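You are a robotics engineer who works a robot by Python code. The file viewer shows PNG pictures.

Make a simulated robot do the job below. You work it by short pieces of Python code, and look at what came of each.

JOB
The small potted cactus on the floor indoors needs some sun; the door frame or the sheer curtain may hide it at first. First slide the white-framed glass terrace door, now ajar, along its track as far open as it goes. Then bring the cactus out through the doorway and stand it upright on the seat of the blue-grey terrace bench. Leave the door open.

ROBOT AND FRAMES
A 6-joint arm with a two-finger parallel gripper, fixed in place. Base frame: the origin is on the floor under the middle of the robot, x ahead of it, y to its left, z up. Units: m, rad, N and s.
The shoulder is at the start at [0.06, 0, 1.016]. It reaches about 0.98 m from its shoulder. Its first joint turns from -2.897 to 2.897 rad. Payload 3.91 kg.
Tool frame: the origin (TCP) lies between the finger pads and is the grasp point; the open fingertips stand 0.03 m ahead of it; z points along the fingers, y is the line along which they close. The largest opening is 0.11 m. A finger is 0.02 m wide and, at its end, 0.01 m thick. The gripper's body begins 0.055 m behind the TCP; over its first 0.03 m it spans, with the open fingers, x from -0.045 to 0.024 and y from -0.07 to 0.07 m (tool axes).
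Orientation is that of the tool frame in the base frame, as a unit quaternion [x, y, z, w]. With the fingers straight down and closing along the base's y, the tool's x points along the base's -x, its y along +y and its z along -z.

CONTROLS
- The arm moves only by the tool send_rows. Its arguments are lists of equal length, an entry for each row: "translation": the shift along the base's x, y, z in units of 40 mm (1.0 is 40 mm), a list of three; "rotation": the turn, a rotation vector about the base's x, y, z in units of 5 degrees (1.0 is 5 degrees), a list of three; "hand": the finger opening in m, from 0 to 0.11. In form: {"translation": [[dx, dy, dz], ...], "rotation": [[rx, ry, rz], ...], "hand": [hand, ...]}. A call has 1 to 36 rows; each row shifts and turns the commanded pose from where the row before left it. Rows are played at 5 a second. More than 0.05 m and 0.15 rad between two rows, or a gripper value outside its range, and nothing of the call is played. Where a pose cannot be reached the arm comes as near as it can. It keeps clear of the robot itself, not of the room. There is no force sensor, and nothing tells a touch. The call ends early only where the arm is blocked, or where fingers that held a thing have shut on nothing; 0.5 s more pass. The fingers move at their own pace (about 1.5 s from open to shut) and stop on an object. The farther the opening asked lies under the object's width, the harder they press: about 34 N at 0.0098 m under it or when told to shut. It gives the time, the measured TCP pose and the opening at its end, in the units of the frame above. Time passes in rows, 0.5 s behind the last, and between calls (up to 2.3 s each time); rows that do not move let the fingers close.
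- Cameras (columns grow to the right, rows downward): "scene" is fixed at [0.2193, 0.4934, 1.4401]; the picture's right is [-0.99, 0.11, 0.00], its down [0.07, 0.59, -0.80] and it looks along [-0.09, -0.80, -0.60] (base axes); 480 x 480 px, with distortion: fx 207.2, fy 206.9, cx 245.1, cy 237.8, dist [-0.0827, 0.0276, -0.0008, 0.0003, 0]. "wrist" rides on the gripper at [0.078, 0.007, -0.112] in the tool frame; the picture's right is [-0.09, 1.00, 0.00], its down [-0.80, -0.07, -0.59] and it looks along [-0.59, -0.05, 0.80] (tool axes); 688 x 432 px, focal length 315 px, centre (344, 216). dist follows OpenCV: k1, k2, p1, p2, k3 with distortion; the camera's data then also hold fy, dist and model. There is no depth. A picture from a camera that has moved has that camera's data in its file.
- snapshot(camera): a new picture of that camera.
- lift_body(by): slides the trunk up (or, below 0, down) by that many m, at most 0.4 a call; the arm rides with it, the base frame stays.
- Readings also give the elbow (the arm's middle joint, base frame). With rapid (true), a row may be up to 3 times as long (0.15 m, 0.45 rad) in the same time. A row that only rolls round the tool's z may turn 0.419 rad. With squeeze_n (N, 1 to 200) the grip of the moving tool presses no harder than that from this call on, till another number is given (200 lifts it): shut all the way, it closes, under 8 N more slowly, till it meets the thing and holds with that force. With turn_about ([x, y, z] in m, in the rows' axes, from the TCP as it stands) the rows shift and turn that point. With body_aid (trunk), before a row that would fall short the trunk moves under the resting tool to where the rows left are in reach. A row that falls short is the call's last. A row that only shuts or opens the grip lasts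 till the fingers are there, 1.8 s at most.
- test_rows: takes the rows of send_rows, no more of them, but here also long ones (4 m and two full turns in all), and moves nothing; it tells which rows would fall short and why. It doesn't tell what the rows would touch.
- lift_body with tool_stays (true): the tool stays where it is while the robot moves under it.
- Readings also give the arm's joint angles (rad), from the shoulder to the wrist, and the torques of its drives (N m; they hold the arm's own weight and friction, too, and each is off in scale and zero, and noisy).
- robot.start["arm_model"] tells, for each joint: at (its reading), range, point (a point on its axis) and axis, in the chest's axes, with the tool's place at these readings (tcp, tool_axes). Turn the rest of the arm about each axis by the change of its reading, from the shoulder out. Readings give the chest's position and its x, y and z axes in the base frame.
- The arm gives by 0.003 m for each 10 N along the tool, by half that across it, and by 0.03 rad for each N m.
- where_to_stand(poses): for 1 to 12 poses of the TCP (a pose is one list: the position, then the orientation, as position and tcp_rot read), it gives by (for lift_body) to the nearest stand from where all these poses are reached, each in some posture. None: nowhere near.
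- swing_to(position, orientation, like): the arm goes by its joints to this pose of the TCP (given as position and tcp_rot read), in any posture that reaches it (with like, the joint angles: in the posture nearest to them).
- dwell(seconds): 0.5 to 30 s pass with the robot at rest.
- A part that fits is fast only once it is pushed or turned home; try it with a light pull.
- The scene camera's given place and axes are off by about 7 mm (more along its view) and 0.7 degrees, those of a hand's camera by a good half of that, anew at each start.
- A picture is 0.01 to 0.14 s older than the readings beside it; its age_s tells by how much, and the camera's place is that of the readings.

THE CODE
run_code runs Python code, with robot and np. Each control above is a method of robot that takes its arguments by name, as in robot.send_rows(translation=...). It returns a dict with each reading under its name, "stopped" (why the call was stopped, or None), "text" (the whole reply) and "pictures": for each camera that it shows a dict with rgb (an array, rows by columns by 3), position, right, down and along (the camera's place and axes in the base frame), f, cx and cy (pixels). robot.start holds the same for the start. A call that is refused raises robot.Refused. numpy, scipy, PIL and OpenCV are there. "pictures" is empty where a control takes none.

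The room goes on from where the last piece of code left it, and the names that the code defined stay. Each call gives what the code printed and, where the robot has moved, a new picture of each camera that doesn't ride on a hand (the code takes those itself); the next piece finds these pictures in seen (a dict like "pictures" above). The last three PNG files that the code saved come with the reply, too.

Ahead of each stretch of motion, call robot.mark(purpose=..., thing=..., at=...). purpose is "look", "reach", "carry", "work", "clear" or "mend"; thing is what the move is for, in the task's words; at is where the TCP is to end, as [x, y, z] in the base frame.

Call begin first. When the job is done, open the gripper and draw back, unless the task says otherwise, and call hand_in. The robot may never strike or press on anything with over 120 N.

Request:
begin()

```text
The code runs in /workdir/runs/start0.
time_s: 0.0
position: [0.3974, -0.2453, 1.2607]
tcp_rot: [-0.001, 1.0, -0.001, 0.0]
gripper_width: 0.1097
joint angles: [0.63, 0.026, 0.0, 1.51, 0.0, 1.606, -0.63]
joint torques: [-0.09, -12.27, -0.48, -11.27, 0.14, -0.08, 0.01]
elbow: [0.1002, -0.0286, 1.4158]
trunk travel left (down, up): [-0.441, 0.169]
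chest position: [0.0, -0.0007, 1.0158]
chest axes: [[1.0, 0.0004, 0.0], [-0.0004, 1.0, 0.0], [0.0, 0.0, 1.0]]
at 0 s; pictures: scene
```

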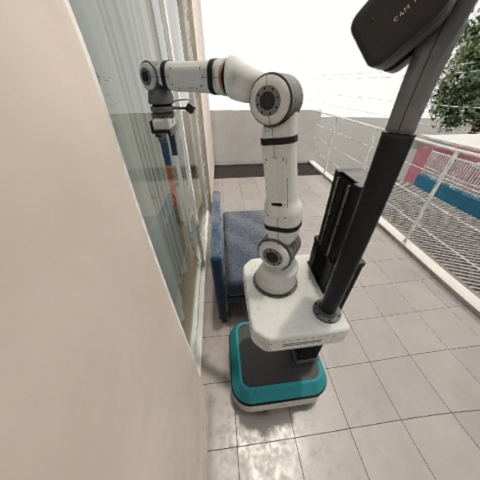

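```python
from PIL import Image
import cv2
s=robot.start
for k,v in s.items():
    if k!='pictures': print(k,v)
def save(p,name,sc=1):
    im=Image.fromarray(np.asarray(p['rgb']).astype(np.uint8))
    if sc!=1: im=im.resize((int(im.width*sc),int(im.height*sc)),Image.LANCZOS)
    im.save(name)
r=robot.snapshot(camera='wrist'); w0=r['pictures']['wrist']
r=robot.snapshot(camera='scene'); s0=r['pictures']['scene']
print({k:v for k,v in w0.items() if k!='rgb'}); print({k:v for k,v in s0.items() if k!='rgb'})
save(w0,'w0.png',2); save(s0,'s0.png',2.5)
```

```text
stopped None
text time_s: 0.0
position: [0.3974, -0.2453, 1.2607]
tcp_rot: [-0.001, 1.0, -0.001, 0.0]
gripper_width: 0.1097
joint angles: [0.63, 0.026, 0.0, 1.51, 0.0, 1.606, -0.63]
joint torques: [-0.09, -12.27, -0.48, -11.27, 0.14, -0.08, 0.01]
elbow: [0.1002, -0.0286, 1.4158]
trunk travel left (down, up): [-0.441, 0.169]
chest position: [0.0, -0.0007, 1.0158]
chest axes: [[1.0, 0.0004, 0.0], [-0.0004, 1.0, 0.0], [0.0, 0.0, 1.0]]
time_s 0.0
position [0.3974, -0.2453, 1.2607]
tcp_rot [-0.001, 1.0, -0.001, 0.0]
gripper_width 0.1097
joint angles [0.63, 0.026, 0.0, 1.51, 0.0, 1.606, -0.63]
joint torques [-0.09, -12.27, -0.48, -11.27, 0.14, -0.08, 0.01]
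elbow [0.1002, -0.0286, 1.4158]
trunk travel left (down, up) [-0.441, 0.169]
chest position [0.0, -0.0007, 1.0158]
chest axes [[1.0, 0.0004, 0.0], [-0.0004, 1.0, 0.0], [0.0, 0.0, 1.0]]
arm_model {'at': [0.62989, 0.02566, 0.0, 1.51023, 0.0, 1.6057, -0.63024], 'range': [[-2.86234, 2.86234], [-1.46608, 2.05949], [0.0, 0.0], [0.03491, 2.56563], [-2.86234, 2.86234], [-2.00713, 2.00713], [-3.00197, 3.00197]], 'point': [[0.06, 0.0, -0.1598], [0.06, 0.0, 0.0002], [0.0624, -0.0018, 0.1201], [0.0988, -0.0283, 0.3991], [0.1933, -0.0972, 0.441], [0.3965, -0.2454, 0.4497], [0.3965, -0.2454, 0.3797]], 'axis': [[0.0, 0.0, -1.0], [0.5891, 0.8081, 0.0], [0.0, 0.0, 0.0], [0.5891, 0.8081, 0.0], [0.8076, -0.5887, 0.0349], [0.5891, 0.8081, -0.0001], [0.0, -0.0001, -1.0]], 'slides': [False, False, False, False, False, False, False], 'tcp': [0.3965, -0.2454, 0.2447], 'tool_axes': [[-1.0, -0.0003, 0.0], [-0.0003, 1.0, -0.0001], [0.0, -0.0001, -1.0]]}
{'position': array([ 0.3206, -0.2383,  1.3723]), 'right': array([ 8.760e-02,  9.962e-01, -3.000e-04]), 'down': array([ 0.8028, -0.0704,  0.5921]), 'along': array([ 0.5898, -0.0521, -0.8059]), 'f': 314.7, 'cx': 344.0, 'cy': 216.0, 'age_s': 0.019}
{'position': array([0.2193, 0.4934, 1.4401]), 'right': array([-0.9935,  0.1137,  0.    ]), 'down': array([ 0.0678,  0.5928, -0.8025]), 'along': array([-0.0912, -0.7973, -0.5966]), 'f': 207.2, 'cx': 245.1, 'cy': 237.8, 'fy': 206.9, 'dist': array([-0.0827,  0.0276, -0.0008,  0.0003,  0.    ]), 'model': 'radial', 'age_s': 0.036}
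at 0 s; pictures: w0.png, s0.png
```

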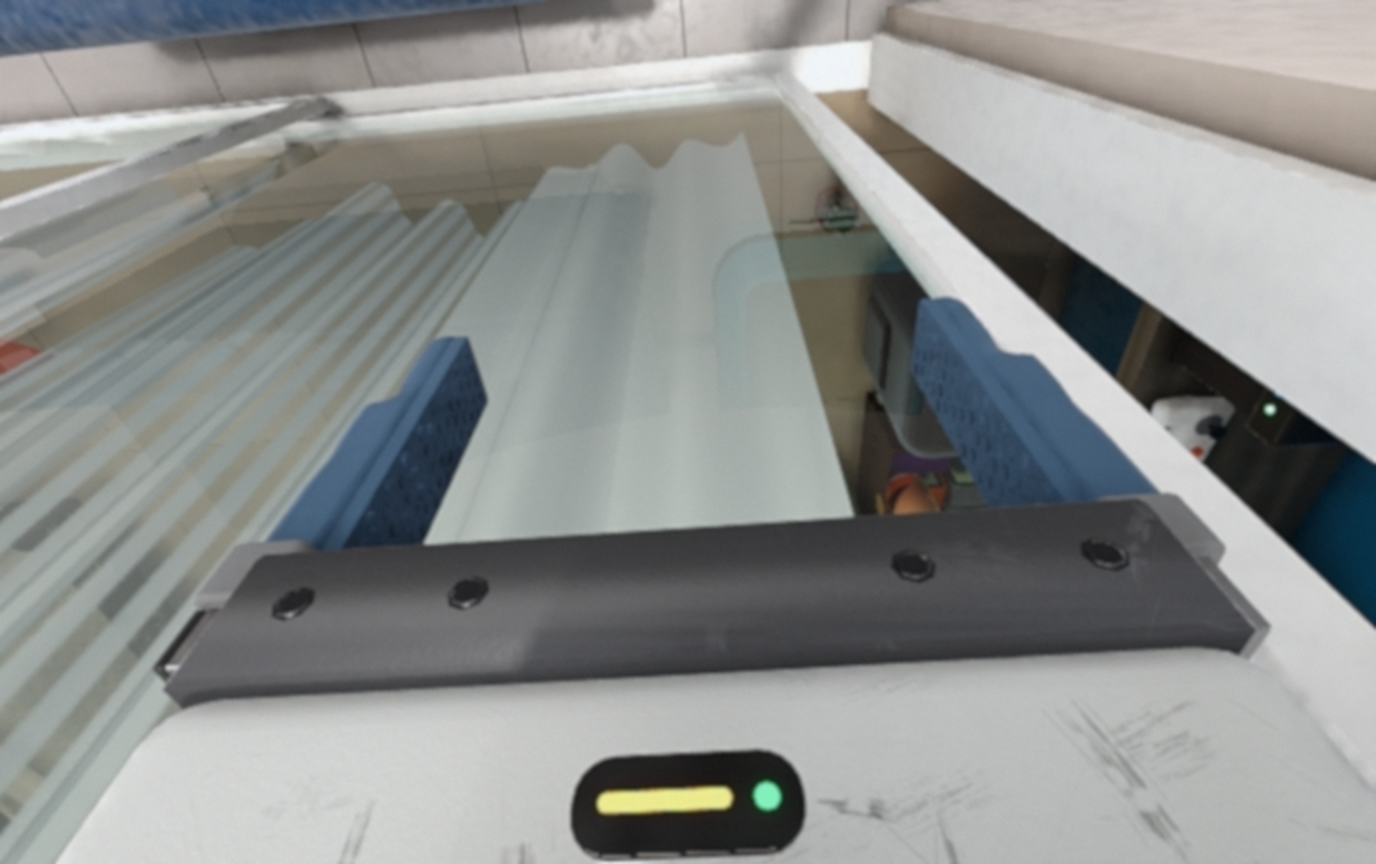

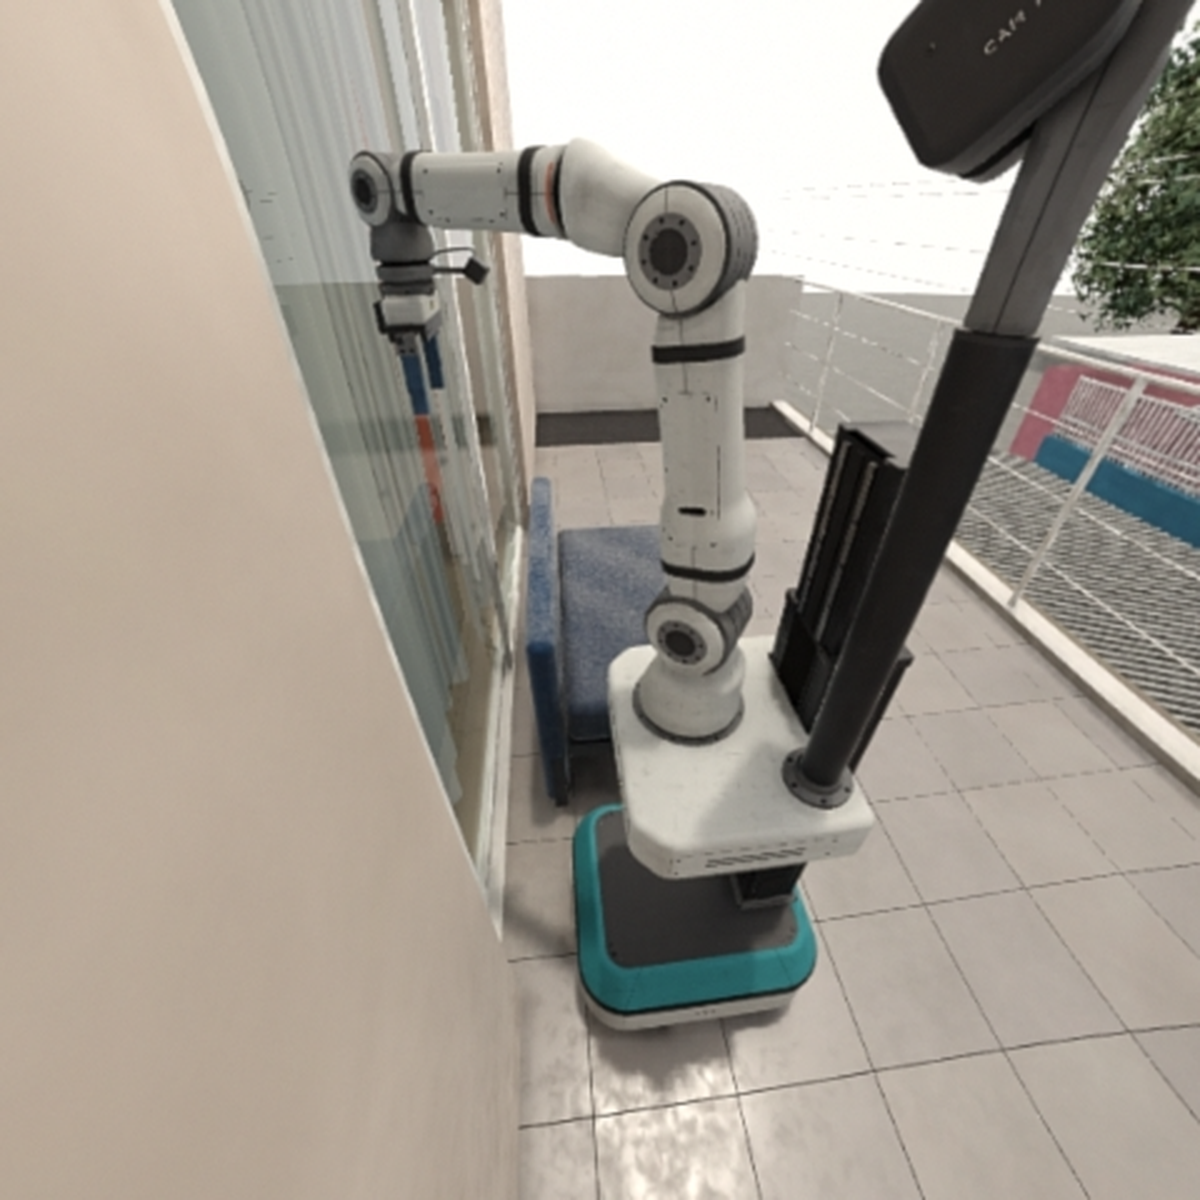

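```python
from scipy.spatial.transform import Rotation as Rot
np.set_printoptions(precision=4,suppress=True,linewidth=150)
def ray(p,u,v):
    if 'dist' in p:
        K=np.array([[p['f'],0,p['cx']],[0,p['fy'],p['cy']],[0,0,1]])
        x,y=cv2.undistortPointsIter(np.array([[[u,v]]],float),K,np.array(p['dist']),None,None,(3,100,1e-9))[0,0]
    else: x,y=(u-p['cx'])/p['f'],(v-p['cy'])/p['f']
    d=x*np.array(p['right'])+y*np.array(p['down'])+np.array(p['along'])
    return np.array(p['position']),d/np.linalg.norm(d)
def hit(p,u,v,ax=2,val=0):
    o,d=ray(p,u,v); return o+d*(val-o[ax])/d[ax]
def proj(p,P):
    d=np.array(P)-p['position']; c=np.array([d@p['right'],d@p['down'],d@p['along']])
    if 'dist' in p:
        K=np.array([[p['f'],0,p['cx']],[0,p['fy'],p['cy']],[0,0,1]])
        return cv2.projectPoints(c[None],np.zeros(3),np.zeros(3),K,np.array(p['dist']))[0][0,0]
    return np.array([p['cx']+p['f']*c[0]/c[2],p['cy']+p['f']*c[1]/c[2]])
def crop(p,box,sc,name,gain=1):
    im=Image.fromarray(np.clip(np.asarray(p['rgb']).astype(float)*gain,0,255).astype(np.uint8)).crop(box)
    im.resize((int(im.width*sc),int(im.height*sc)),Image.BICUBIC).save(name)
for n,(u,v) in dict(dooredge=(790,75),dooredge2=(778,80),jamb_out=(873,38),jamb_in=(868,100),wall=(888,8),wall2=(885,32),sill_out=(800,47),sill_in=(830,93),cactus=(838,195),fixed=(320,100),fixed2=(340,112),sill_out2=(340,92),curt=(743,133),curt2=(550,168),bench=(540,0),bench2=(0,52), doorrear=(300,150)).items():
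    print(n,hit(w0,u/2,v/2))
for n,(u,v) in dict(wallb=(519,1190),wallb2=(505,945),sill=(503,900),sill2=(517,660),sill3=(523,530),benchleg=(562,803)).items():
    print(n,hit(s0,u/2.5,v/2.5))
crop(w0,(350,0,688,260),4,'a.png',1.2)
crop(w0,(390,70,450,130),14,'b.png',1.8)
crop(s0,(140,150,300,400),5,'c.png')
```

```text
dooredge [ 0.4993 -0.0589  0.    ]
dooredge2 [ 0.5057 -0.0817  0.    ]
jamb_out [0.4524 0.0938 0.    ]
jamb_in [0.5555 0.0929 0.    ]
wall [0.4081 0.1169 0.    ]
wall2 [0.4448 0.1151 0.    ]
sill_out [ 0.4549 -0.0407 -0.    ]
sill_in [0.5367 0.0186 0.    ]
cactus [0.7319 0.0442 0.    ]
fixed [ 0.4619 -0.9716  0.    ]
fixed2 [ 0.4858 -0.9415  0.    ]
sill_out2 [ 0.4519 -0.927   0.    ]
curt [ 0.5933 -0.152   0.    ]
curt2 [ 0.625 -0.552  0.   ]
bench [ 0.3412 -0.5078  0.    ]
bench2 [ 0.3316 -1.5345  0.    ]
doorrear [ 0.5462 -1.0515  0.    ]
wallb [0.3873 0.4121 0.    ]
wallb2 [ 0.4319 -0.0072  0.    ]
sill [ 0.4414 -0.1175  0.    ]
sill2 [ 0.4293 -1.038   0.    ]
sill3 [ 0.4314 -2.0932  0.    ]
benchleg [ 0.2744 -0.3879  0.    ]
at 0 s; pictures: a.png, b.png, c.png
```

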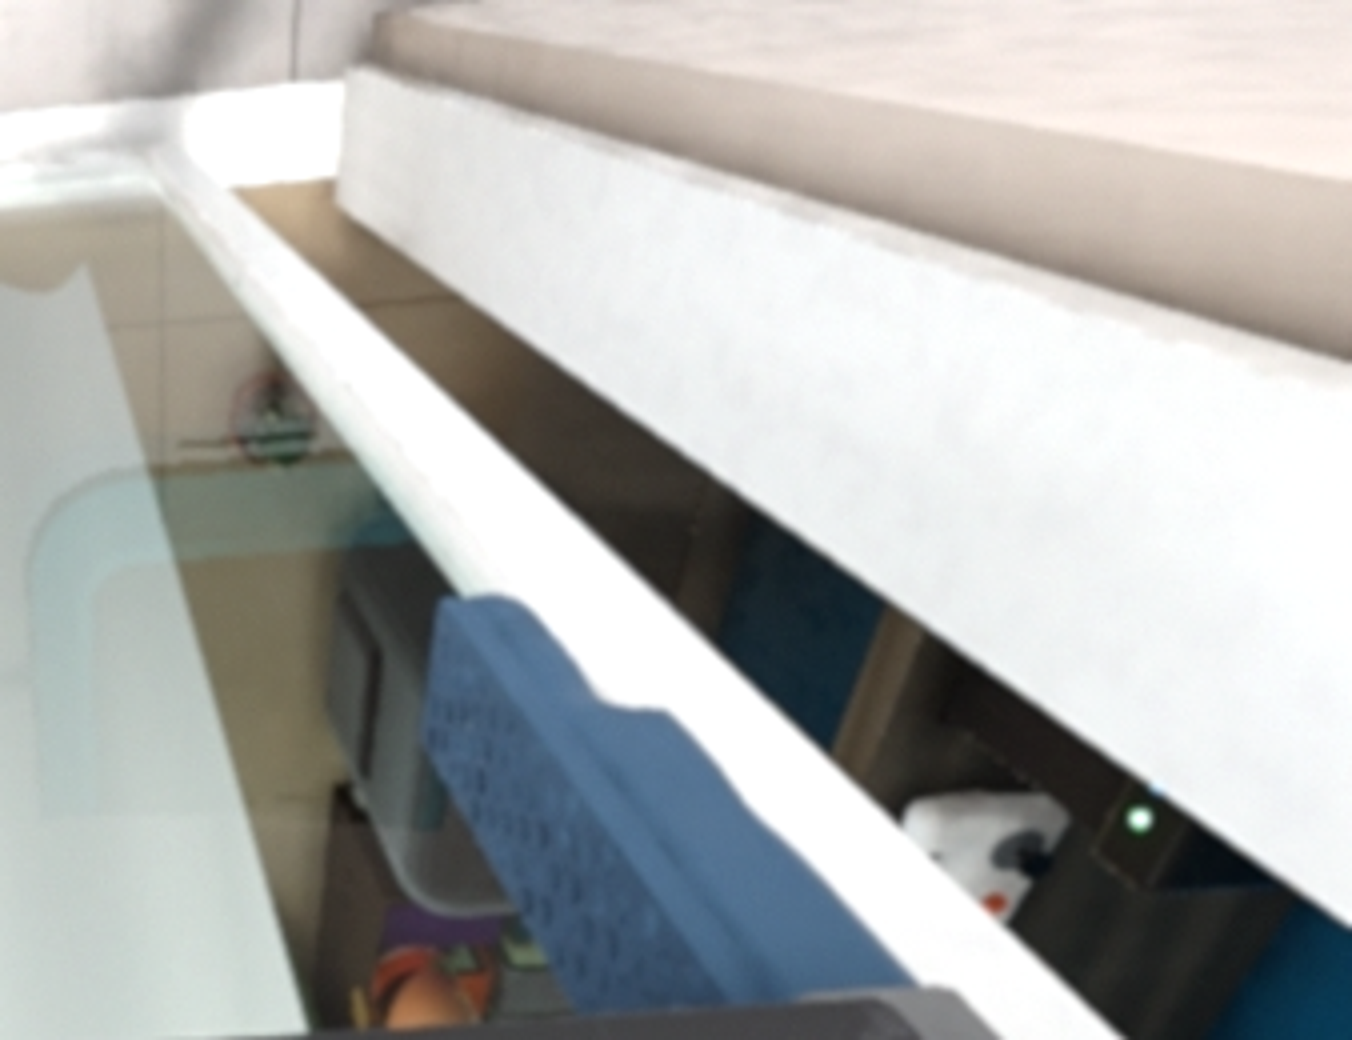

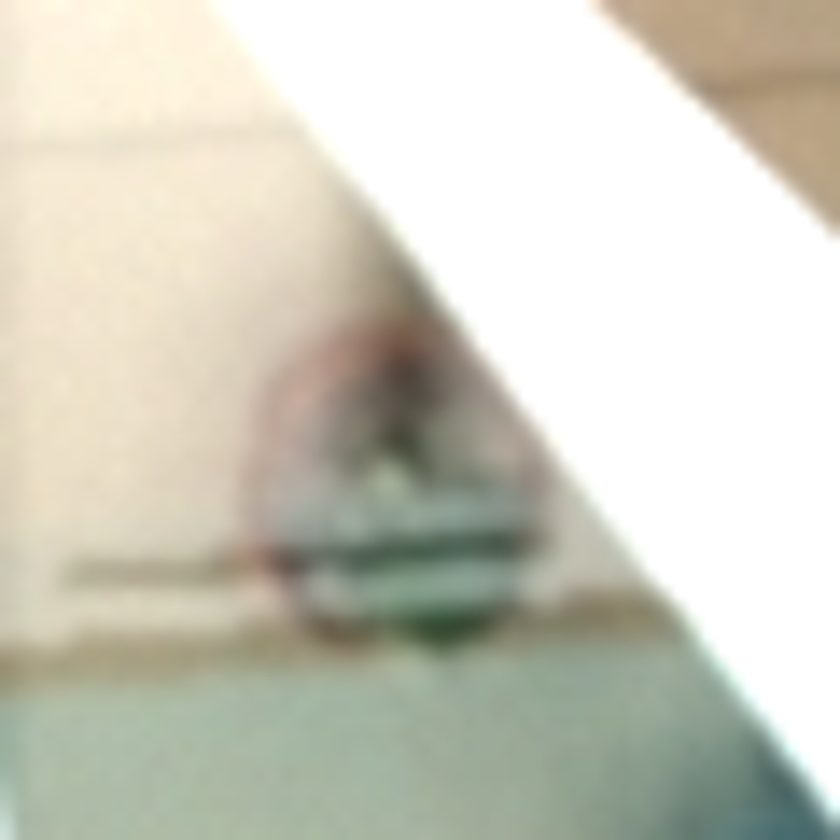

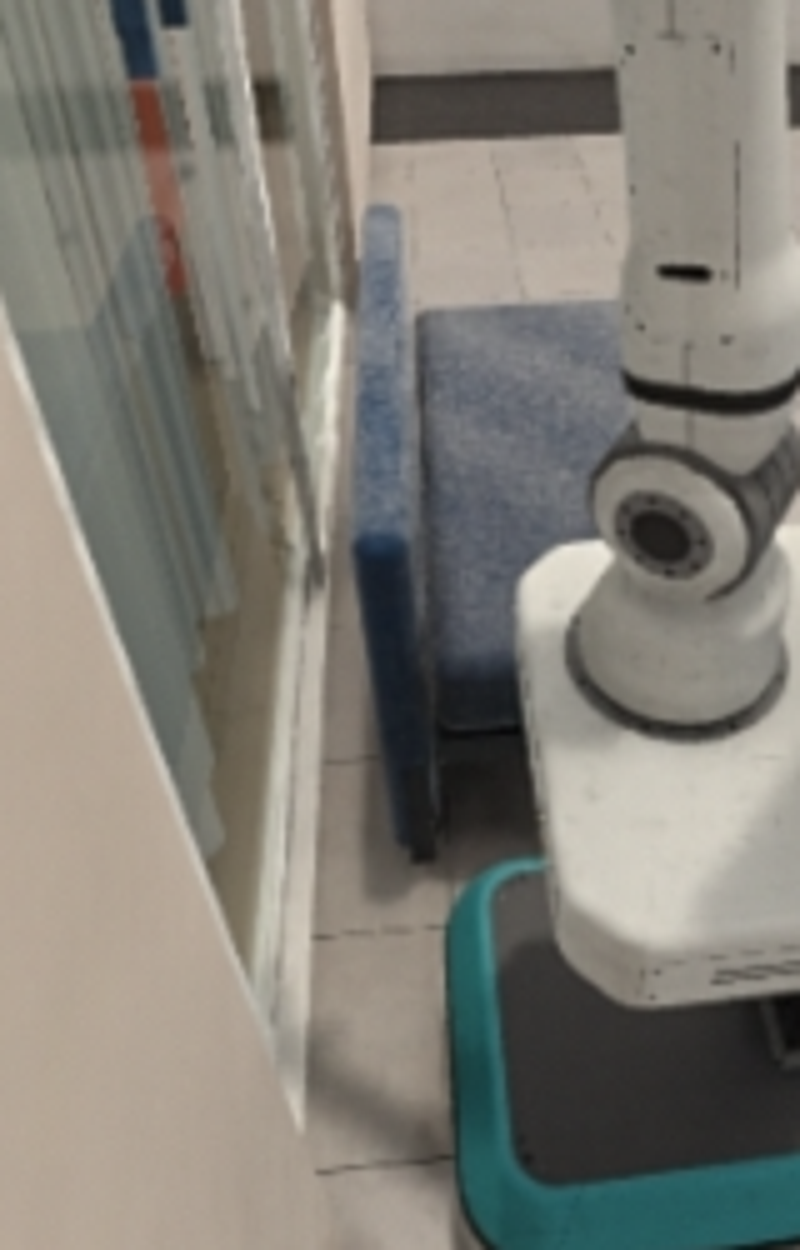

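```python
from scipy.optimize import least_squares
AM=s['arm_model']; AT=np.array(AM['at']); RG=np.array(AM['range']); PT=np.array(AM['point']); AX=np.array(AM['axis'])
def fk(q,cz=1.0158,full=False):
    R=np.eye(3); t=np.array([0,-0.0007,cz]); pts=[];axs=[]
    for i in range(7):
        pts.append(R@PT[i]+t); axs.append(R@AX[i])
        if i==2: continue
        Ri=Rot.from_rotvec(AX[i]/np.linalg.norm(AX[i])*(q[i]-AT[i])).as_matrix()
        t=t+R@(PT[i]-Ri@PT[i]); R=R@Ri
    p=R@np.array(AM['tcp'])+t; Rt=R@np.array(AM['tool_axes']).T
    return (p,Rt,np.array(pts),np.array(axs)) if full else (p,Rt)
IDX=[0,1,3,4,5,6]
def ik(p,R,q0,cz=1.0158):
    def f(x):
        q=np.zeros(7); q[IDX]=x; pp,RR=fk(q,cz)
        return np.r_[pp-p,0.2*Rot.from_matrix(RR@R.T).as_rotvec()]
    x0=np.clip(np.array(q0)[IDX],RG[IDX,0]+1e-4,RG[IDX,1]-1e-4)
    o=least_squares(f,x0,bounds=(RG[IDX,0],RG[IDX,1])); q=np.zeros(7); q[IDX]=o.x
    return q,np.linalg.norm(o.fun)
def ori(yaw,down,roll=0):
    # fingers point at azimuth yaw, 'down' degrees under the horizontal; roll 0: camera under/behind the hand
    R0=np.array([[-1,0,0],[0,1,0],[0,0,-1.]])
    return Rot.from_euler('z',yaw,degrees=True).as_matrix()@Rot.from_euler('y',-(90-down),degrees=True).as_matrix()@R0@Rot.from_euler('z',roll,degrees=True).as_matrix()
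q0=np.array(s['joint angles']); print(fk(q0))
# azimuths of upright edges (pixels from crop a.png)
def A(u,v): return (350+u/4-0.5,v/4-0.5)
for n,pp in dict(door_lead=[(235,190),(720,645),(915,980)],door_glass=[(165,200),(460,590)],jamb_in=[(338,205),(890,602),(1350,925)],jamb_out=[(348,68),(1350,400)],jamb_wall=[(370,60),(1350,360)],wallc=[(390,12),(1350,180)],curt=[(85,265),(308,1025)]).items():
    for u,v in pp:
        o,d=ray(w0,*A(u,v)); print(n,round(np.degrees(np.arctan2(d[1],d[0])),2),hit(w0,*A(u,v),0,0.5))
crop(w0,(370,10,460,70),14,'a.png',0.9)
crop(w0,(0,20,200,140),7,'b.png',1.0)
```

```text
(array([ 0.3965, -0.2462,  1.2604]), array([[-1.    ,  0.0001, -0.0003],
       [ 0.    ,  1.    ,  0.0001],
       [ 0.0003,  0.0001, -1.    ]]))
door_lead 46.96 [ 0.5    -0.0462  0.2303]
door_lead 47.57 [ 0.5    -0.0421  1.0461]
door_lead 43.19 [ 0.5    -0.0699  1.1868]
door_glass 36.78 [ 0.5    -0.1042  0.2447]
door_glass 37.62 [ 0.5   -0.1    0.997]
jamb_in 54.38 [0.5    0.0121 0.3357]
jamb_in 54.68 [0.5    0.0149 1.0281]
jamb_in 54.95 [0.5    0.0174 1.1791]
jamb_out 69.51 [ 0.5     0.2418 -0.6154]
jamb_out 69.89 [0.5    0.2516 0.8983]
jamb_wall 71.23 [ 0.5     0.2895 -0.6908]
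jamb_wall 71.15 [0.5    0.2872 0.8556]
wallc 77.07 [ 0.5     0.5434 -1.5622]
wallc 76.99 [0.5    0.5379 0.5549]
curt 17.19 [ 0.5    -0.1828  0.4595]
curt 15.66 [ 0.5    -0.188   1.1886]
at 0 s; pictures: a.png, b.png
```

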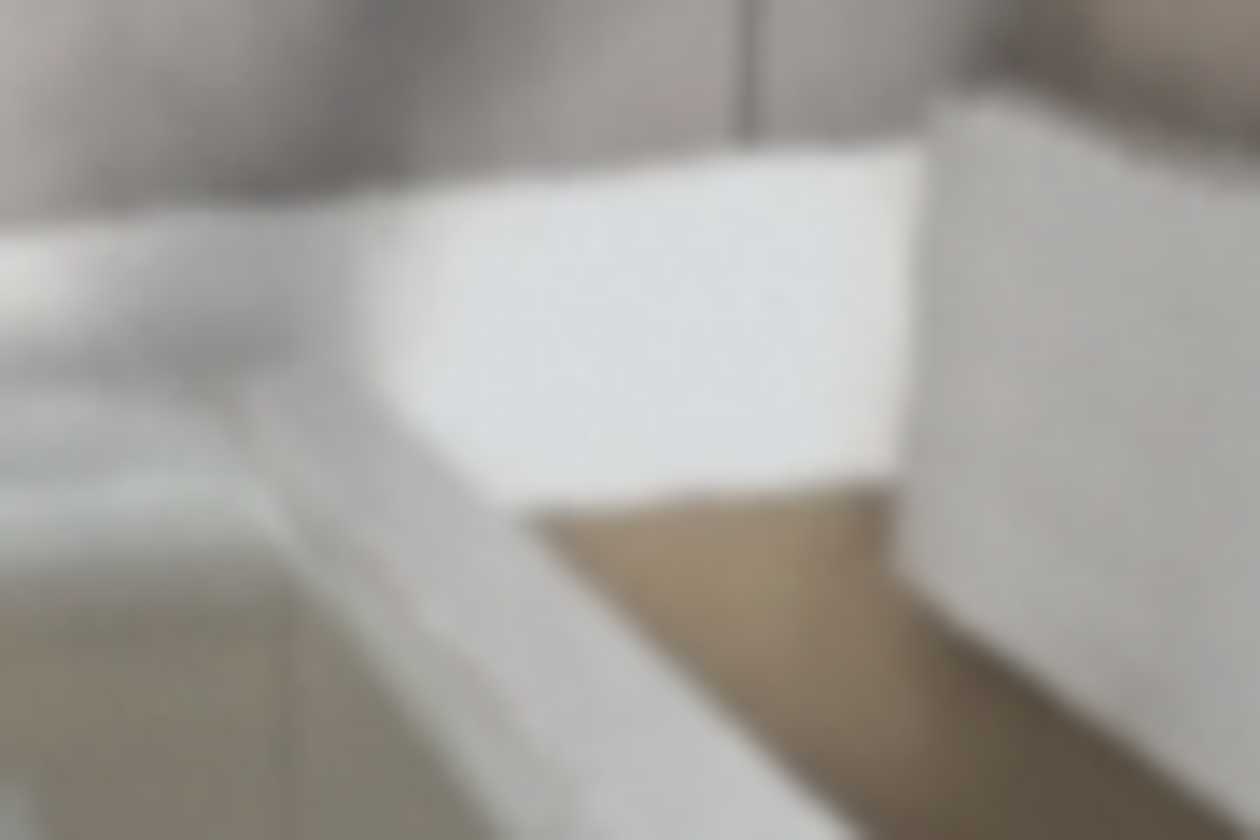

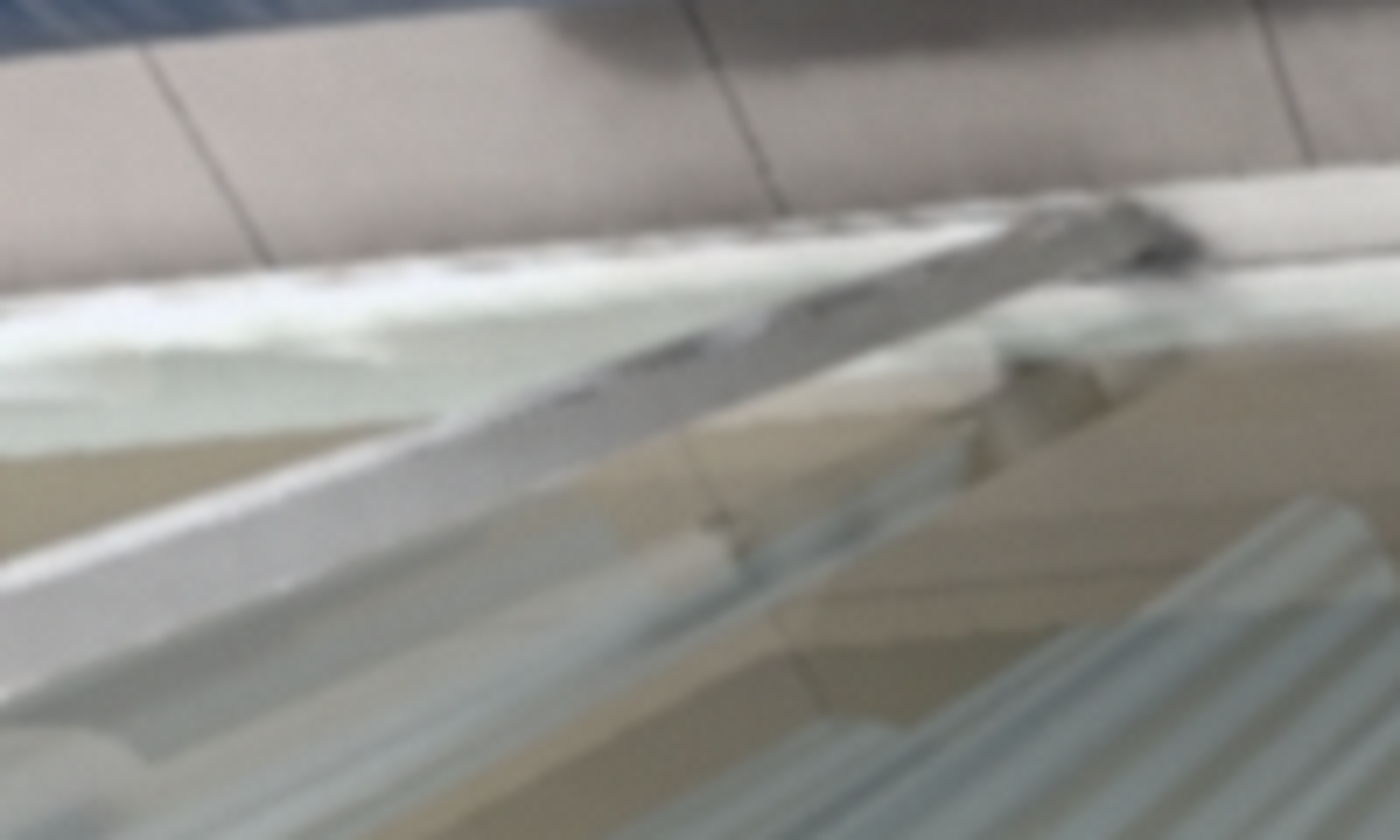

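```python
from scipy.spatial.transform import Slerp
from scipy.interpolate import PchipInterpolator, CubicSpline
last=s
def pose(r=None):
    r=r or last; return np.array(r['position']),Rot.from_quat(r['tcp_rot']).as_matrix()
def rows_from(Ps,Rs,Hs,start=None):
    p,R=start or pose(); T=[];W=[]
    for P,Q in zip(Ps,Rs):
        T.append(((P-p)/0.04).tolist()); W.append((Rot.from_matrix(Q@R.T).as_rotvec()/np.radians(5)).tolist()); p,R=P,Q
    return dict(translation=T,rotation=W,hand=[float(np.clip(h,0,0.11)) for h in Hs])
def ease(n,a=0.25):
    t=(np.arange(n)+0.5)/n; v=np.minimum(1,np.minimum(t,1-t)/a); return np.cumsum(v)/v.sum()
def path(wps,v=0.035,w=0.11,n=None,start=None,a=0.2):
    p,R=start or pose(); P=np.array([p]+[x[0] for x in wps],float); Rr=Rot.from_matrix([R]+[x[1] for x in wps])
    d=np.maximum(np.linalg.norm(np.diff(P,axis=0),axis=1)/v,(Rr[1:]*Rr[:-1].inv()).magnitude()/w); u=np.r_[0,np.cumsum(d)]
    n=n or int(np.ceil(u[-1]/(1-a))); uu=np.minimum(ease(n,a)*u[-1],u[-1])
    return PchipInterpolator(u,P)(uu),Slerp(u,Rr)(uu).as_matrix()
def show(r):
    print({k:r[k] for k in ['stopped','time_s','position','tcp_rot','gripper_width','joint angles','joint torques','elbow','chest position'] if k in r})
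def send(Ps,Rs,Hs,**kw):
    global last
    if np.isscalar(Hs): Hs=[Hs]*len(Ps)
    last=robot.send_rows(**rows_from(Ps,Rs,Hs),**kw); show(last)
    if last['stopped']: print(last['text'])
    return last
def sim(Ps,Rs,q=None,cz=None,every=2):
    q=np.array(last['joint angles']) if q is None else q; cz=cz or last['chest position'][2]; out=[]
    for i,(P,Q) in enumerate(zip(Ps,Rs)):
        q,e=ik(P,Q,q,cz); out.append(q); pts=fk(q,cz,True)[2]
        if i%every==0 or i==len(Ps)-1: print(i,P,q[IDX].round(2),'err %.4f'%e,'elb',pts[3].round(3),'wr',pts[5].round(3))
    return out
def snap(c='wrist'): return robot.snapshot(camera=c)['pictures'][c]
tgt=np.array([0.425,-0.012,1.20])
Ps,Rs=path([(tgt,ori(0,40))])
sim(Ps,Rs)
Hs=np.maximum(0,0.11-np.arange(1,len(Ps)+1)*0.014)
t=robot.test_rows(**rows_from(Ps,Rs,Hs)); print(t['text'])
```

```text
0 [ 0.3983 -0.238   1.2588] [ 0.62  0.    1.54  0.01  1.58 -0.62] err 0.0000 elb [ 0.092 -0.024  1.416] wr [ 0.393 -0.238  1.464]
2 [ 0.4043 -0.187   1.2455] [ 0.55 -0.14  1.73  0.12  1.36 -0.57] err 0.0000 elb [0.045 0.009 1.417] wr [ 0.36  -0.187  1.446]
4 [ 0.4112 -0.1286  1.2304] [ 0.45 -0.29  1.95  0.21  1.1  -0.51] err 0.0000 elb [-0.01   0.033  1.41 ] wr [ 0.325 -0.129  1.416]
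6 [ 0.4181 -0.0703  1.2152] [ 0.29 -0.42  2.14  0.24  0.8  -0.41] err 0.0000 elb [-0.063  0.036  1.397] wr [ 0.293 -0.07   1.378]
8 [ 0.4241 -0.0193  1.2019] [ 0.09 -0.5   2.3   0.14  0.5  -0.18] err 0.0000 elb [-0.097  0.013  1.386] wr [ 0.271 -0.019  1.338]
9 [ 0.425 -0.012  1.2  ] [ 0.05 -0.5   2.32  0.09  0.46 -0.12] err 0.0000 elb [-0.1    0.008  1.385] wr [ 0.268 -0.012  1.332]
every row is in reach
at 0 s; pictures: scene
```

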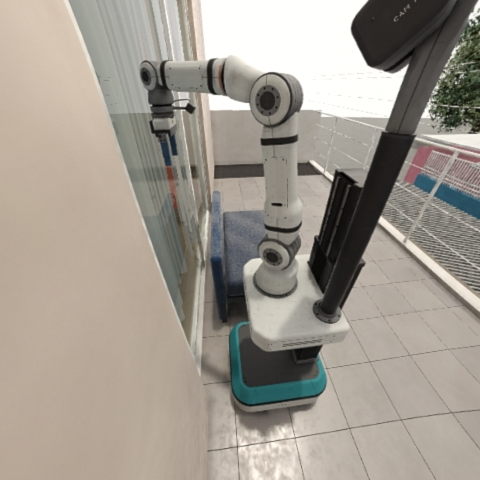

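```python
robot.mark(purpose='reach',thing='white-framed glass terrace door',at=tgt.tolist())
send(Ps,Rs,Hs)
w1=snap(); save(w1,'w1.png',2); print({k:v for k,v in w1.items() if k!='rgb'})
```

```text
{'stopped': None, 'time_s': 2.5, 'position': [0.4253, -0.0095, 1.199], 'tcp_rot': [0.0, 0.906, 0.002, 0.423], 'gripper_width': 0.0, 'joint angles': [0.054, -0.501, 0.0, 2.321, 0.106, 0.452, -0.129], 'joint torques': [0.36, -0.36, -0.43, -12.65, 0.19, -0.7, 0.02], 'elbow': [-0.0964, 0.0097, 1.3843], 'chest position': [-0.0002, -0.0007, 1.0159]}
{'position': array([ 0.2895, -0.0031,  1.2105]), 'right': array([0.0541, 0.9959, 0.0716]), 'down': array([ 0.0578, -0.0747,  0.9955]), 'along': array([ 0.9968, -0.0496, -0.0616]), 'f': 314.7, 'cx': 344.0, 'cy': 216.0, 'age_s': 0.029}
at 2 s; pictures: scene, w1.png
```

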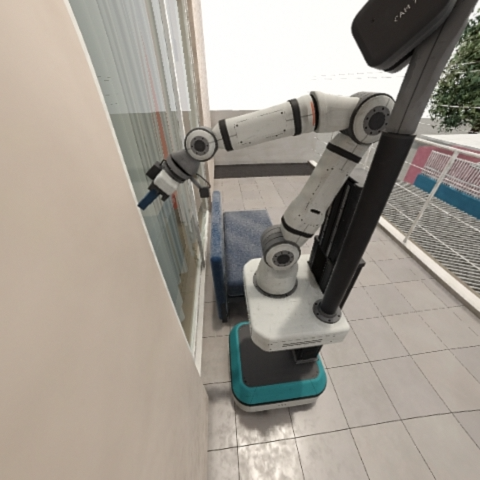

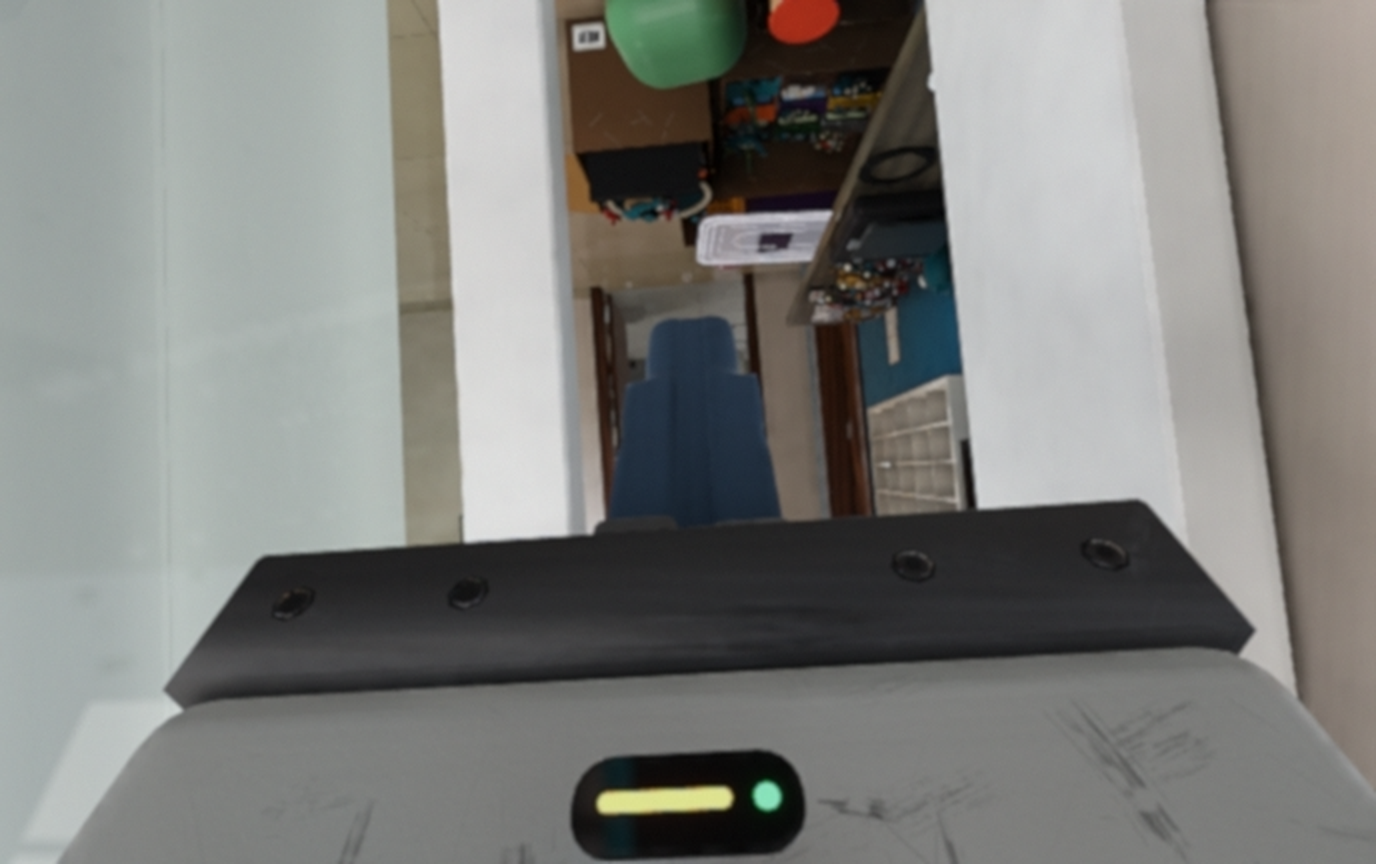

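```python
def az(p,u,v):
    o,d=ray(p,u,v); return o[:2],d[:2]/np.linalg.norm(d[:2])
def x2(a,b):
    t=np.linalg.solve(np.c_[a[1],-b[1]],b[0]-a[0]); return a[0]+t[0]*a[1]
g=np.asarray(w1['rgb']).astype(float).mean(2)
print(np.c_[np.arange(270,295),g[200,270:295].round()].T)
for n,a,b in [('door_lead',A(720,645),(561/2,400/2)),('door_glass',A(460,590),(457/2,400/2)),('jamb_in',A(890,602),(965/2,400/2)),('jamb_out',A(1350,400),(1170/2,400/2)),('jamb_wall',A(1350,360),(1260/2,400/2)),('curt',A(200,660),(402/2,400/2))]:
    print(n,x2(az(w0,*a),az(w1,*b)))
o,d=az(w1,577/2,200); print([o+d*(y-o[1])/d[1] for y in (-0.05,-0.052,-0.055)])
```

```text
[[270. 271. 272. 273. 274. 275. 276. 277. 278. 279. 280. 281. 282. 283. 284. 285. 286. 287. 288. 289. 290. 291. 292. 293. 294.]
 [214. 213. 215. 214. 213. 213. 214. 213. 212. 205. 193. 179. 162. 153. 147. 145. 143. 142. 142. 140. 137. 139. 137. 134. 134.]]
door_lead [ 0.4897 -0.0534]
door_glass [ 0.5067 -0.0948]
jamb_in [0.5616 0.1018]
jamb_out [0.4466 0.1057]
jamb_wall [0.4445 0.1246]
curt [ 0.5949 -0.1601]
[array([ 0.498, -0.05 ]), array([ 0.5069, -0.052 ]), array([ 0.5202, -0.055 ])]
at 2 s; pictures: none, as the robot has not moved
```

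```python
yk=[0.0,0.06,0.25,0.47,0.7,0.8,0.9]
f_yaw=PchipInterpolator(yk,[0,-2,-20,-38,-50,-55,-61]); f_dn=PchipInterpolator(yk,[40,40,40,40,33,24,6]); f_z=PchipInterpolator(yk,[1.17,1.17,1.16,1.14,1.10,1.07,1.05])
f_x=PchipInterpolator(yk,[0.518,0.518,0.512,0.512,0.512,0.512,0.512])
def doorpose(y):
    R=ori(float(f_yaw(-y)),float(f_dn(-y))); tip=np.array([f_x(-y),y,f_z(-y)]); return tip-0.03*R[:,2],R
ys=-np.arange(0.02,0.9,0.03); PP=[doorpose(y) for y in ys]
_=sim([p for p,_ in PP],[r for _,r in PP],every=1)
```

```text
0 [ 0.495  -0.0198  1.1893] [ 0.06 -0.3   2.21  0.12  0.36 -0.15] err 0.0000 elb [-0.023  0.005  1.409] wr [ 0.338 -0.019  1.321]
1 [ 0.495  -0.0494  1.1893] [ 0.16 -0.29  2.21  0.28  0.37 -0.34] err 0.0000 elb [-0.019  0.012  1.41 ] wr [ 0.338 -0.045  1.321]
2 [ 0.4949 -0.0787  1.1891] [ 0.24 -0.28  2.2   0.39  0.39 -0.49] err 0.0000 elb [-0.012  0.017  1.411] wr [ 0.338 -0.07   1.321]
3 [ 0.4941 -0.1078  1.1882] [ 0.32 -0.26  2.19  0.46  0.4  -0.57] err 0.0000 elb [-0.004  0.021  1.412] wr [ 0.338 -0.093  1.32 ]
4 [ 0.493  -0.1366  1.1867] [ 0.39 -0.24  2.17  0.49  0.4  -0.62] err 0.0000 elb [0.005 0.022 1.413] wr [ 0.338 -0.114  1.319]
5 [ 0.4918 -0.1654  1.1849] [ 0.45 -0.22  2.16  0.51  0.39 -0.63] err 0.0000 elb [0.014 0.021 1.415] wr [ 0.338 -0.134  1.317]
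6 [ 0.4908 -0.1941  1.1828] [ 0.5  -0.19  2.14  0.51  0.38 -0.64] err 0.0000 elb [0.025 0.018 1.416] wr [ 0.339 -0.154  1.315]
7 [ 0.4903 -0.2229  1.1807] [ 0.55 -0.16  2.12  0.52  0.37 -0.64] err 0.0000 elb [0.037 0.013 1.417] wr [ 0.341 -0.174  1.312]
8 [ 0.4905 -0.2518  1.1786] [ 0.6  -0.12  2.09  0.53  0.36 -0.66] err 0.0000 elb [0.05  0.006 1.418] wr [ 0.344 -0.196  1.31 ]
9 [ 0.4909 -0.2808  1.1765] [ 0.65 -0.08  2.05  0.54  0.36 -0.66] err 0.0000 elb [ 0.064 -0.004  1.418] wr [ 0.347 -0.218  1.308]
10 [ 0.4914 -0.3099  1.1742] [ 0.69 -0.04  2.02  0.54  0.35 -0.66] err 0.0000 elb [ 0.077 -0.015  1.417] wr [ 0.35  -0.241  1.306]
11 [ 0.4919 -0.3389  1.1716] [ 0.73  0.01  1.97  0.53  0.35 -0.65] err 0.0000 elb [ 0.09  -0.027  1.416] wr [ 0.354 -0.263  1.303]
12 [ 0.4924 -0.368   1.1689] [ 0.76  0.05  1.93  0.52  0.34 -0.63] err 0.0000 elb [ 0.102 -0.041  1.414] wr [ 0.358 -0.286  1.301]
13 [ 0.4929 -0.3972  1.1659] [ 0.8   0.1   1.88  0.5   0.34 -0.61] err 0.0000 elb [ 0.115 -0.057  1.41 ] wr [ 0.362 -0.31   1.298]
14 [ 0.4934 -0.4265  1.1627] [ 0.83  0.15  1.82  0.48  0.34 -0.58] err 0.0000 elb [ 0.126 -0.073  1.406] wr [ 0.366 -0.334  1.295]
15 [ 0.4939 -0.4559  1.1593] [ 0.86  0.21  1.76  0.46  0.34 -0.56] err 0.0000 elb [ 0.137 -0.09   1.4  ] wr [ 0.37  -0.359  1.291]
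16 [ 0.4943 -0.4852  1.1554] [ 0.89  0.26  1.7   0.45  0.34 -0.55] err 0.0000 elb [ 0.148 -0.108  1.393] wr [ 0.373 -0.384  1.287]
17 [ 0.4946 -0.5146  1.151 ] [ 0.91  0.31  1.64  0.44  0.34 -0.54] err 0.0000 elb [ 0.158 -0.127  1.385] wr [ 0.376 -0.41   1.281]
18 [ 0.4949 -0.544   1.1461] [ 0.94  0.37  1.58  0.45  0.34 -0.54] err 0.0000 elb [ 0.166 -0.146  1.375] wr [ 0.378 -0.435  1.274]
19 [ 0.4951 -0.5733  1.1406] [ 0.96  0.43  1.51  0.46  0.33 -0.55] err 0.0000 elb [ 0.175 -0.165  1.364] wr [ 0.38  -0.459  1.266]
20 [ 0.4953 -0.6027  1.1346] [ 0.98  0.49  1.44  0.47  0.32 -0.56] err 0.0000 elb [ 0.182 -0.185  1.352] wr [ 0.381 -0.484  1.257]
21 [ 0.4955 -0.6319  1.1282] [ 1.    0.55  1.37  0.49  0.31 -0.57] err 0.0000 elb [ 0.189 -0.204  1.338] wr [ 0.383 -0.509  1.247]
22 [ 0.4957 -0.6612  1.1212] [ 1.02  0.61  1.29  0.49  0.3  -0.57] err 0.0000 elb [ 0.196 -0.224  1.321] wr [ 0.384 -0.533  1.236]
23 [ 0.4959 -0.6905  1.1136] [ 1.04  0.68  1.21  0.49  0.29 -0.56] err 0.0000 elb [ 0.202 -0.243  1.303] wr [ 0.386 -0.557  1.224]
24 [ 0.496  -0.7196  1.1036] [ 1.06  0.75  1.12  0.52  0.26 -0.58] err 0.0000 elb [ 0.208 -0.263  1.282] wr [ 0.387 -0.58   1.207]
25 [ 0.4961 -0.7486  1.0924] [ 1.07  0.83  1.04  0.59  0.22 -0.64] err 0.0000 elb [ 0.213 -0.282  1.259] wr [ 0.388 -0.602  1.187]
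26 [ 0.4963 -0.7776  1.0822] [ 1.09  0.91  0.94  0.69  0.18 -0.73] err 0.0000 elb [ 0.218 -0.3    1.232] wr [ 0.389 -0.624  1.166]
27 [ 0.4965 -0.8064  1.0732] [ 1.1   1.    0.83  0.85  0.13 -0.88] err 0.0000 elb [ 0.223 -0.318  1.201] wr [ 0.391 -0.645  1.143]
28 [ 0.4968 -0.8352  1.0644] [ 1.11  1.11  0.69  1.24  0.09 -1.26] err 0.0000 elb [ 0.228 -0.336  1.161] wr [ 0.393 -0.666  1.115]
29 [ 0.4973 -0.8642  1.0558] [ 1.11  1.27  0.43  1.4   0.06 -1.4 ] err 0.0000 elb [ 0.233 -0.354  1.097] wr [ 0.397 -0.688  1.085]
at 2 s; pictures: none, as the robot has not moved
```

```python
p,R=pose(); tip0=p+0.03*R[:,2]; print(tip0)
tips=[(0.456,-0.010,1.179),(0.474,-0.011,1.177),(0.494,-0.013,1.174),(0.509,-0.017,1.172),(0.517,-0.024,1.170)]
PP=[(np.array(t)-0.03*ori(0,40)[:,2],ori(0,40)) for t in tips]
st=[0.009,0.009,0.010,0.012,0.015,0.018]+[0.021]*12+[0.018,0.014,0.010,0.006,0.003]
ys=-0.024-np.cumsum(st); print(ys[-1])
PP+=[doorpose(y) for y in ys]
robot.mark(purpose='work',thing='white-framed glass terrace door',at=PP[-1][0].tolist())
send([p for p,_ in PP],[r for _,r in PP],0.0); print(PP[-1][0]); cmd=PP[-1]; ycur=ys[-1]
w2=snap(); save(w2,'w2.png',2)
```

```text
[ 0.4483 -0.0094  1.1797]
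-0.4000000000000001
{'stopped': None, 'time_s': 8.3, 'position': [0.4942, -0.3847, 1.1726], 'tcp_rot': [0.254, 0.869, -0.118, 0.407], 'gripper_width': 0.0, 'joint angles': [0.787, 0.082, 0.0, 1.887, 0.511, 0.351, -0.625], 'joint torques': [5.97, -8.89, -0.34, -7.37, -0.52, -0.78, 0.18], 'elbow': [0.1076, -0.0495, 1.4117], 'chest position': [-0.0005, 0.001, 1.0158]}
[ 0.4927 -0.3875  1.1669]
at 8 s; pictures: scene, w2.png
```

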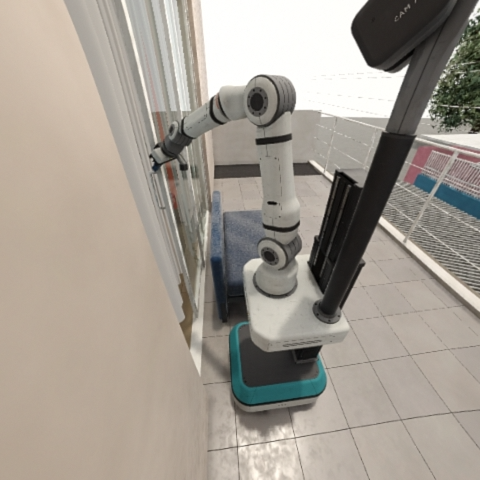

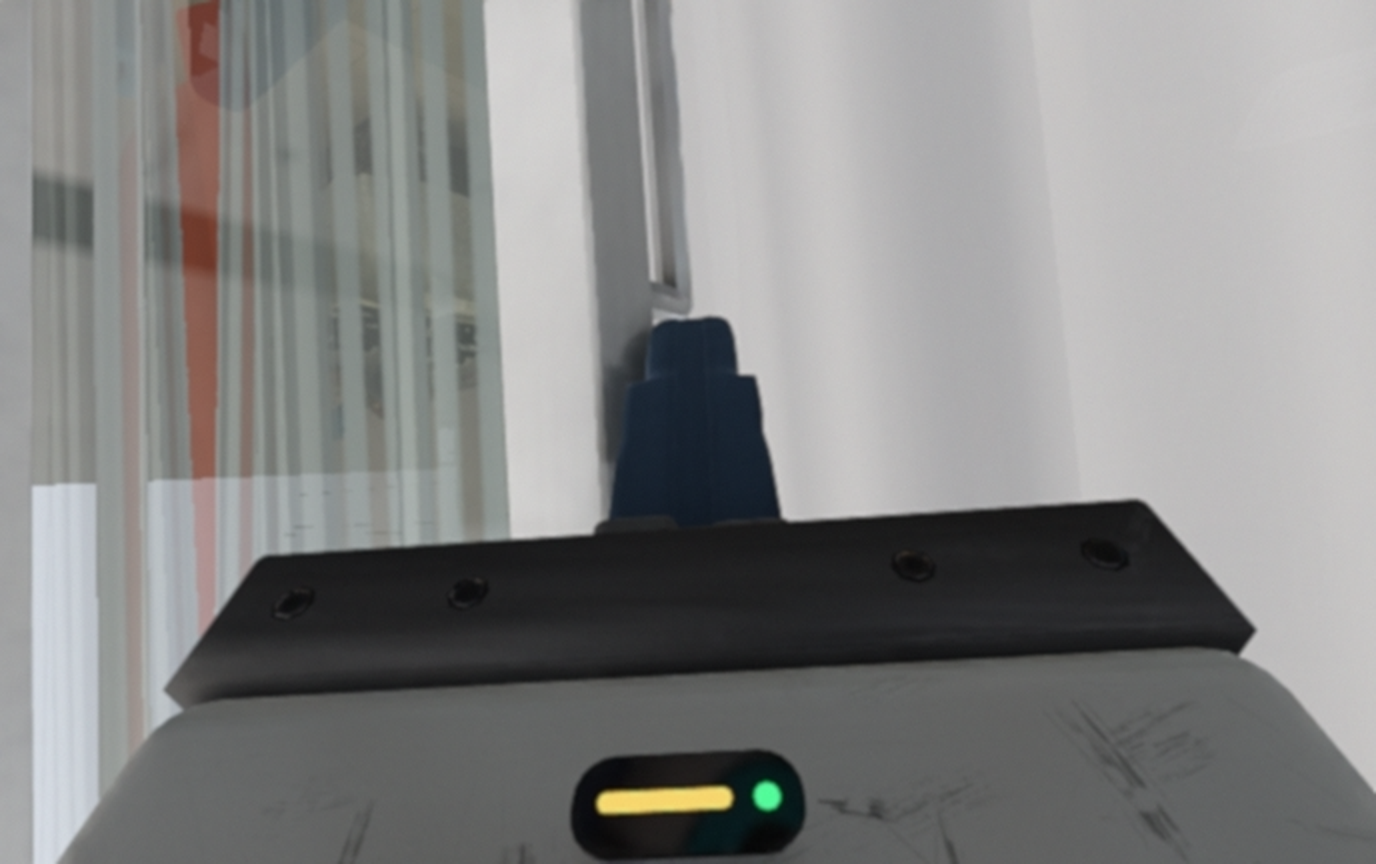

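```python
p,R=pose(); tip=p+0.03*R[:,2]; print('tip',tip,'corner',tip-0.01*R[:,1])
ye=(tip-0.01*R[:,1])[1]-0.002
for u,v in [(597,300),(650,300),(580,20),(634,20)]: print(hit(w2,u/2,v/2,1,ye))
print('fixed stile inner corner',hit(w2,33/2,300/2,0,0.485))
s2=snap('scene')
crop(s2,(150,0,230,290),5,'a.png'); crop(s0,(150,0,230,290),5,'b.png')
im=Image.new('RGB',(800,1450)); im.paste(Image.open('b.png'),(0,0)); im.paste(Image.open('a.png'),(400,0)); im.save('c.png')
import os; os.remove('a.png'); os.remove('b.png')
for y in (-0.95,-1.15,-1.5,-2.05): print(y,[proj(s0,[x,y,z]).round(1) for x in (0.49,0.52) for z in (0,1.4)])
```

```text
tip [ 0.5136 -0.3971  1.1534] corner [ 0.5083 -0.4055  1.1534]
[ 0.4921 -0.4075  1.1406]
[ 0.5124 -0.4075  1.1369]
[ 0.4921 -0.4075  1.0709]
[ 0.5135 -0.4075  1.0588]
fixed stile inner corner [ 0.485  -1.0089  1.0119]
-0.95 [array([200.2, 270.8]), array([170.3,  98.7]), array([197.1, 271. ]), array([165. ,  98.9])]
-1.15 [array([201.3, 257. ]), array([175.9,  97.6]), array([198.4, 257.2]), array([171.3,  97.7])]
-1.5 [array([202.9, 237.1]), array([183. ,  96.1]), array([200.3, 237.3]), array([179.2,  96.2])]
-2.05 [array([204.9, 213.8]), array([190.3,  94.7]), array([202.7, 213.9]), array([187.3,  94.7])]
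at 8 s; pictures: c.png
```

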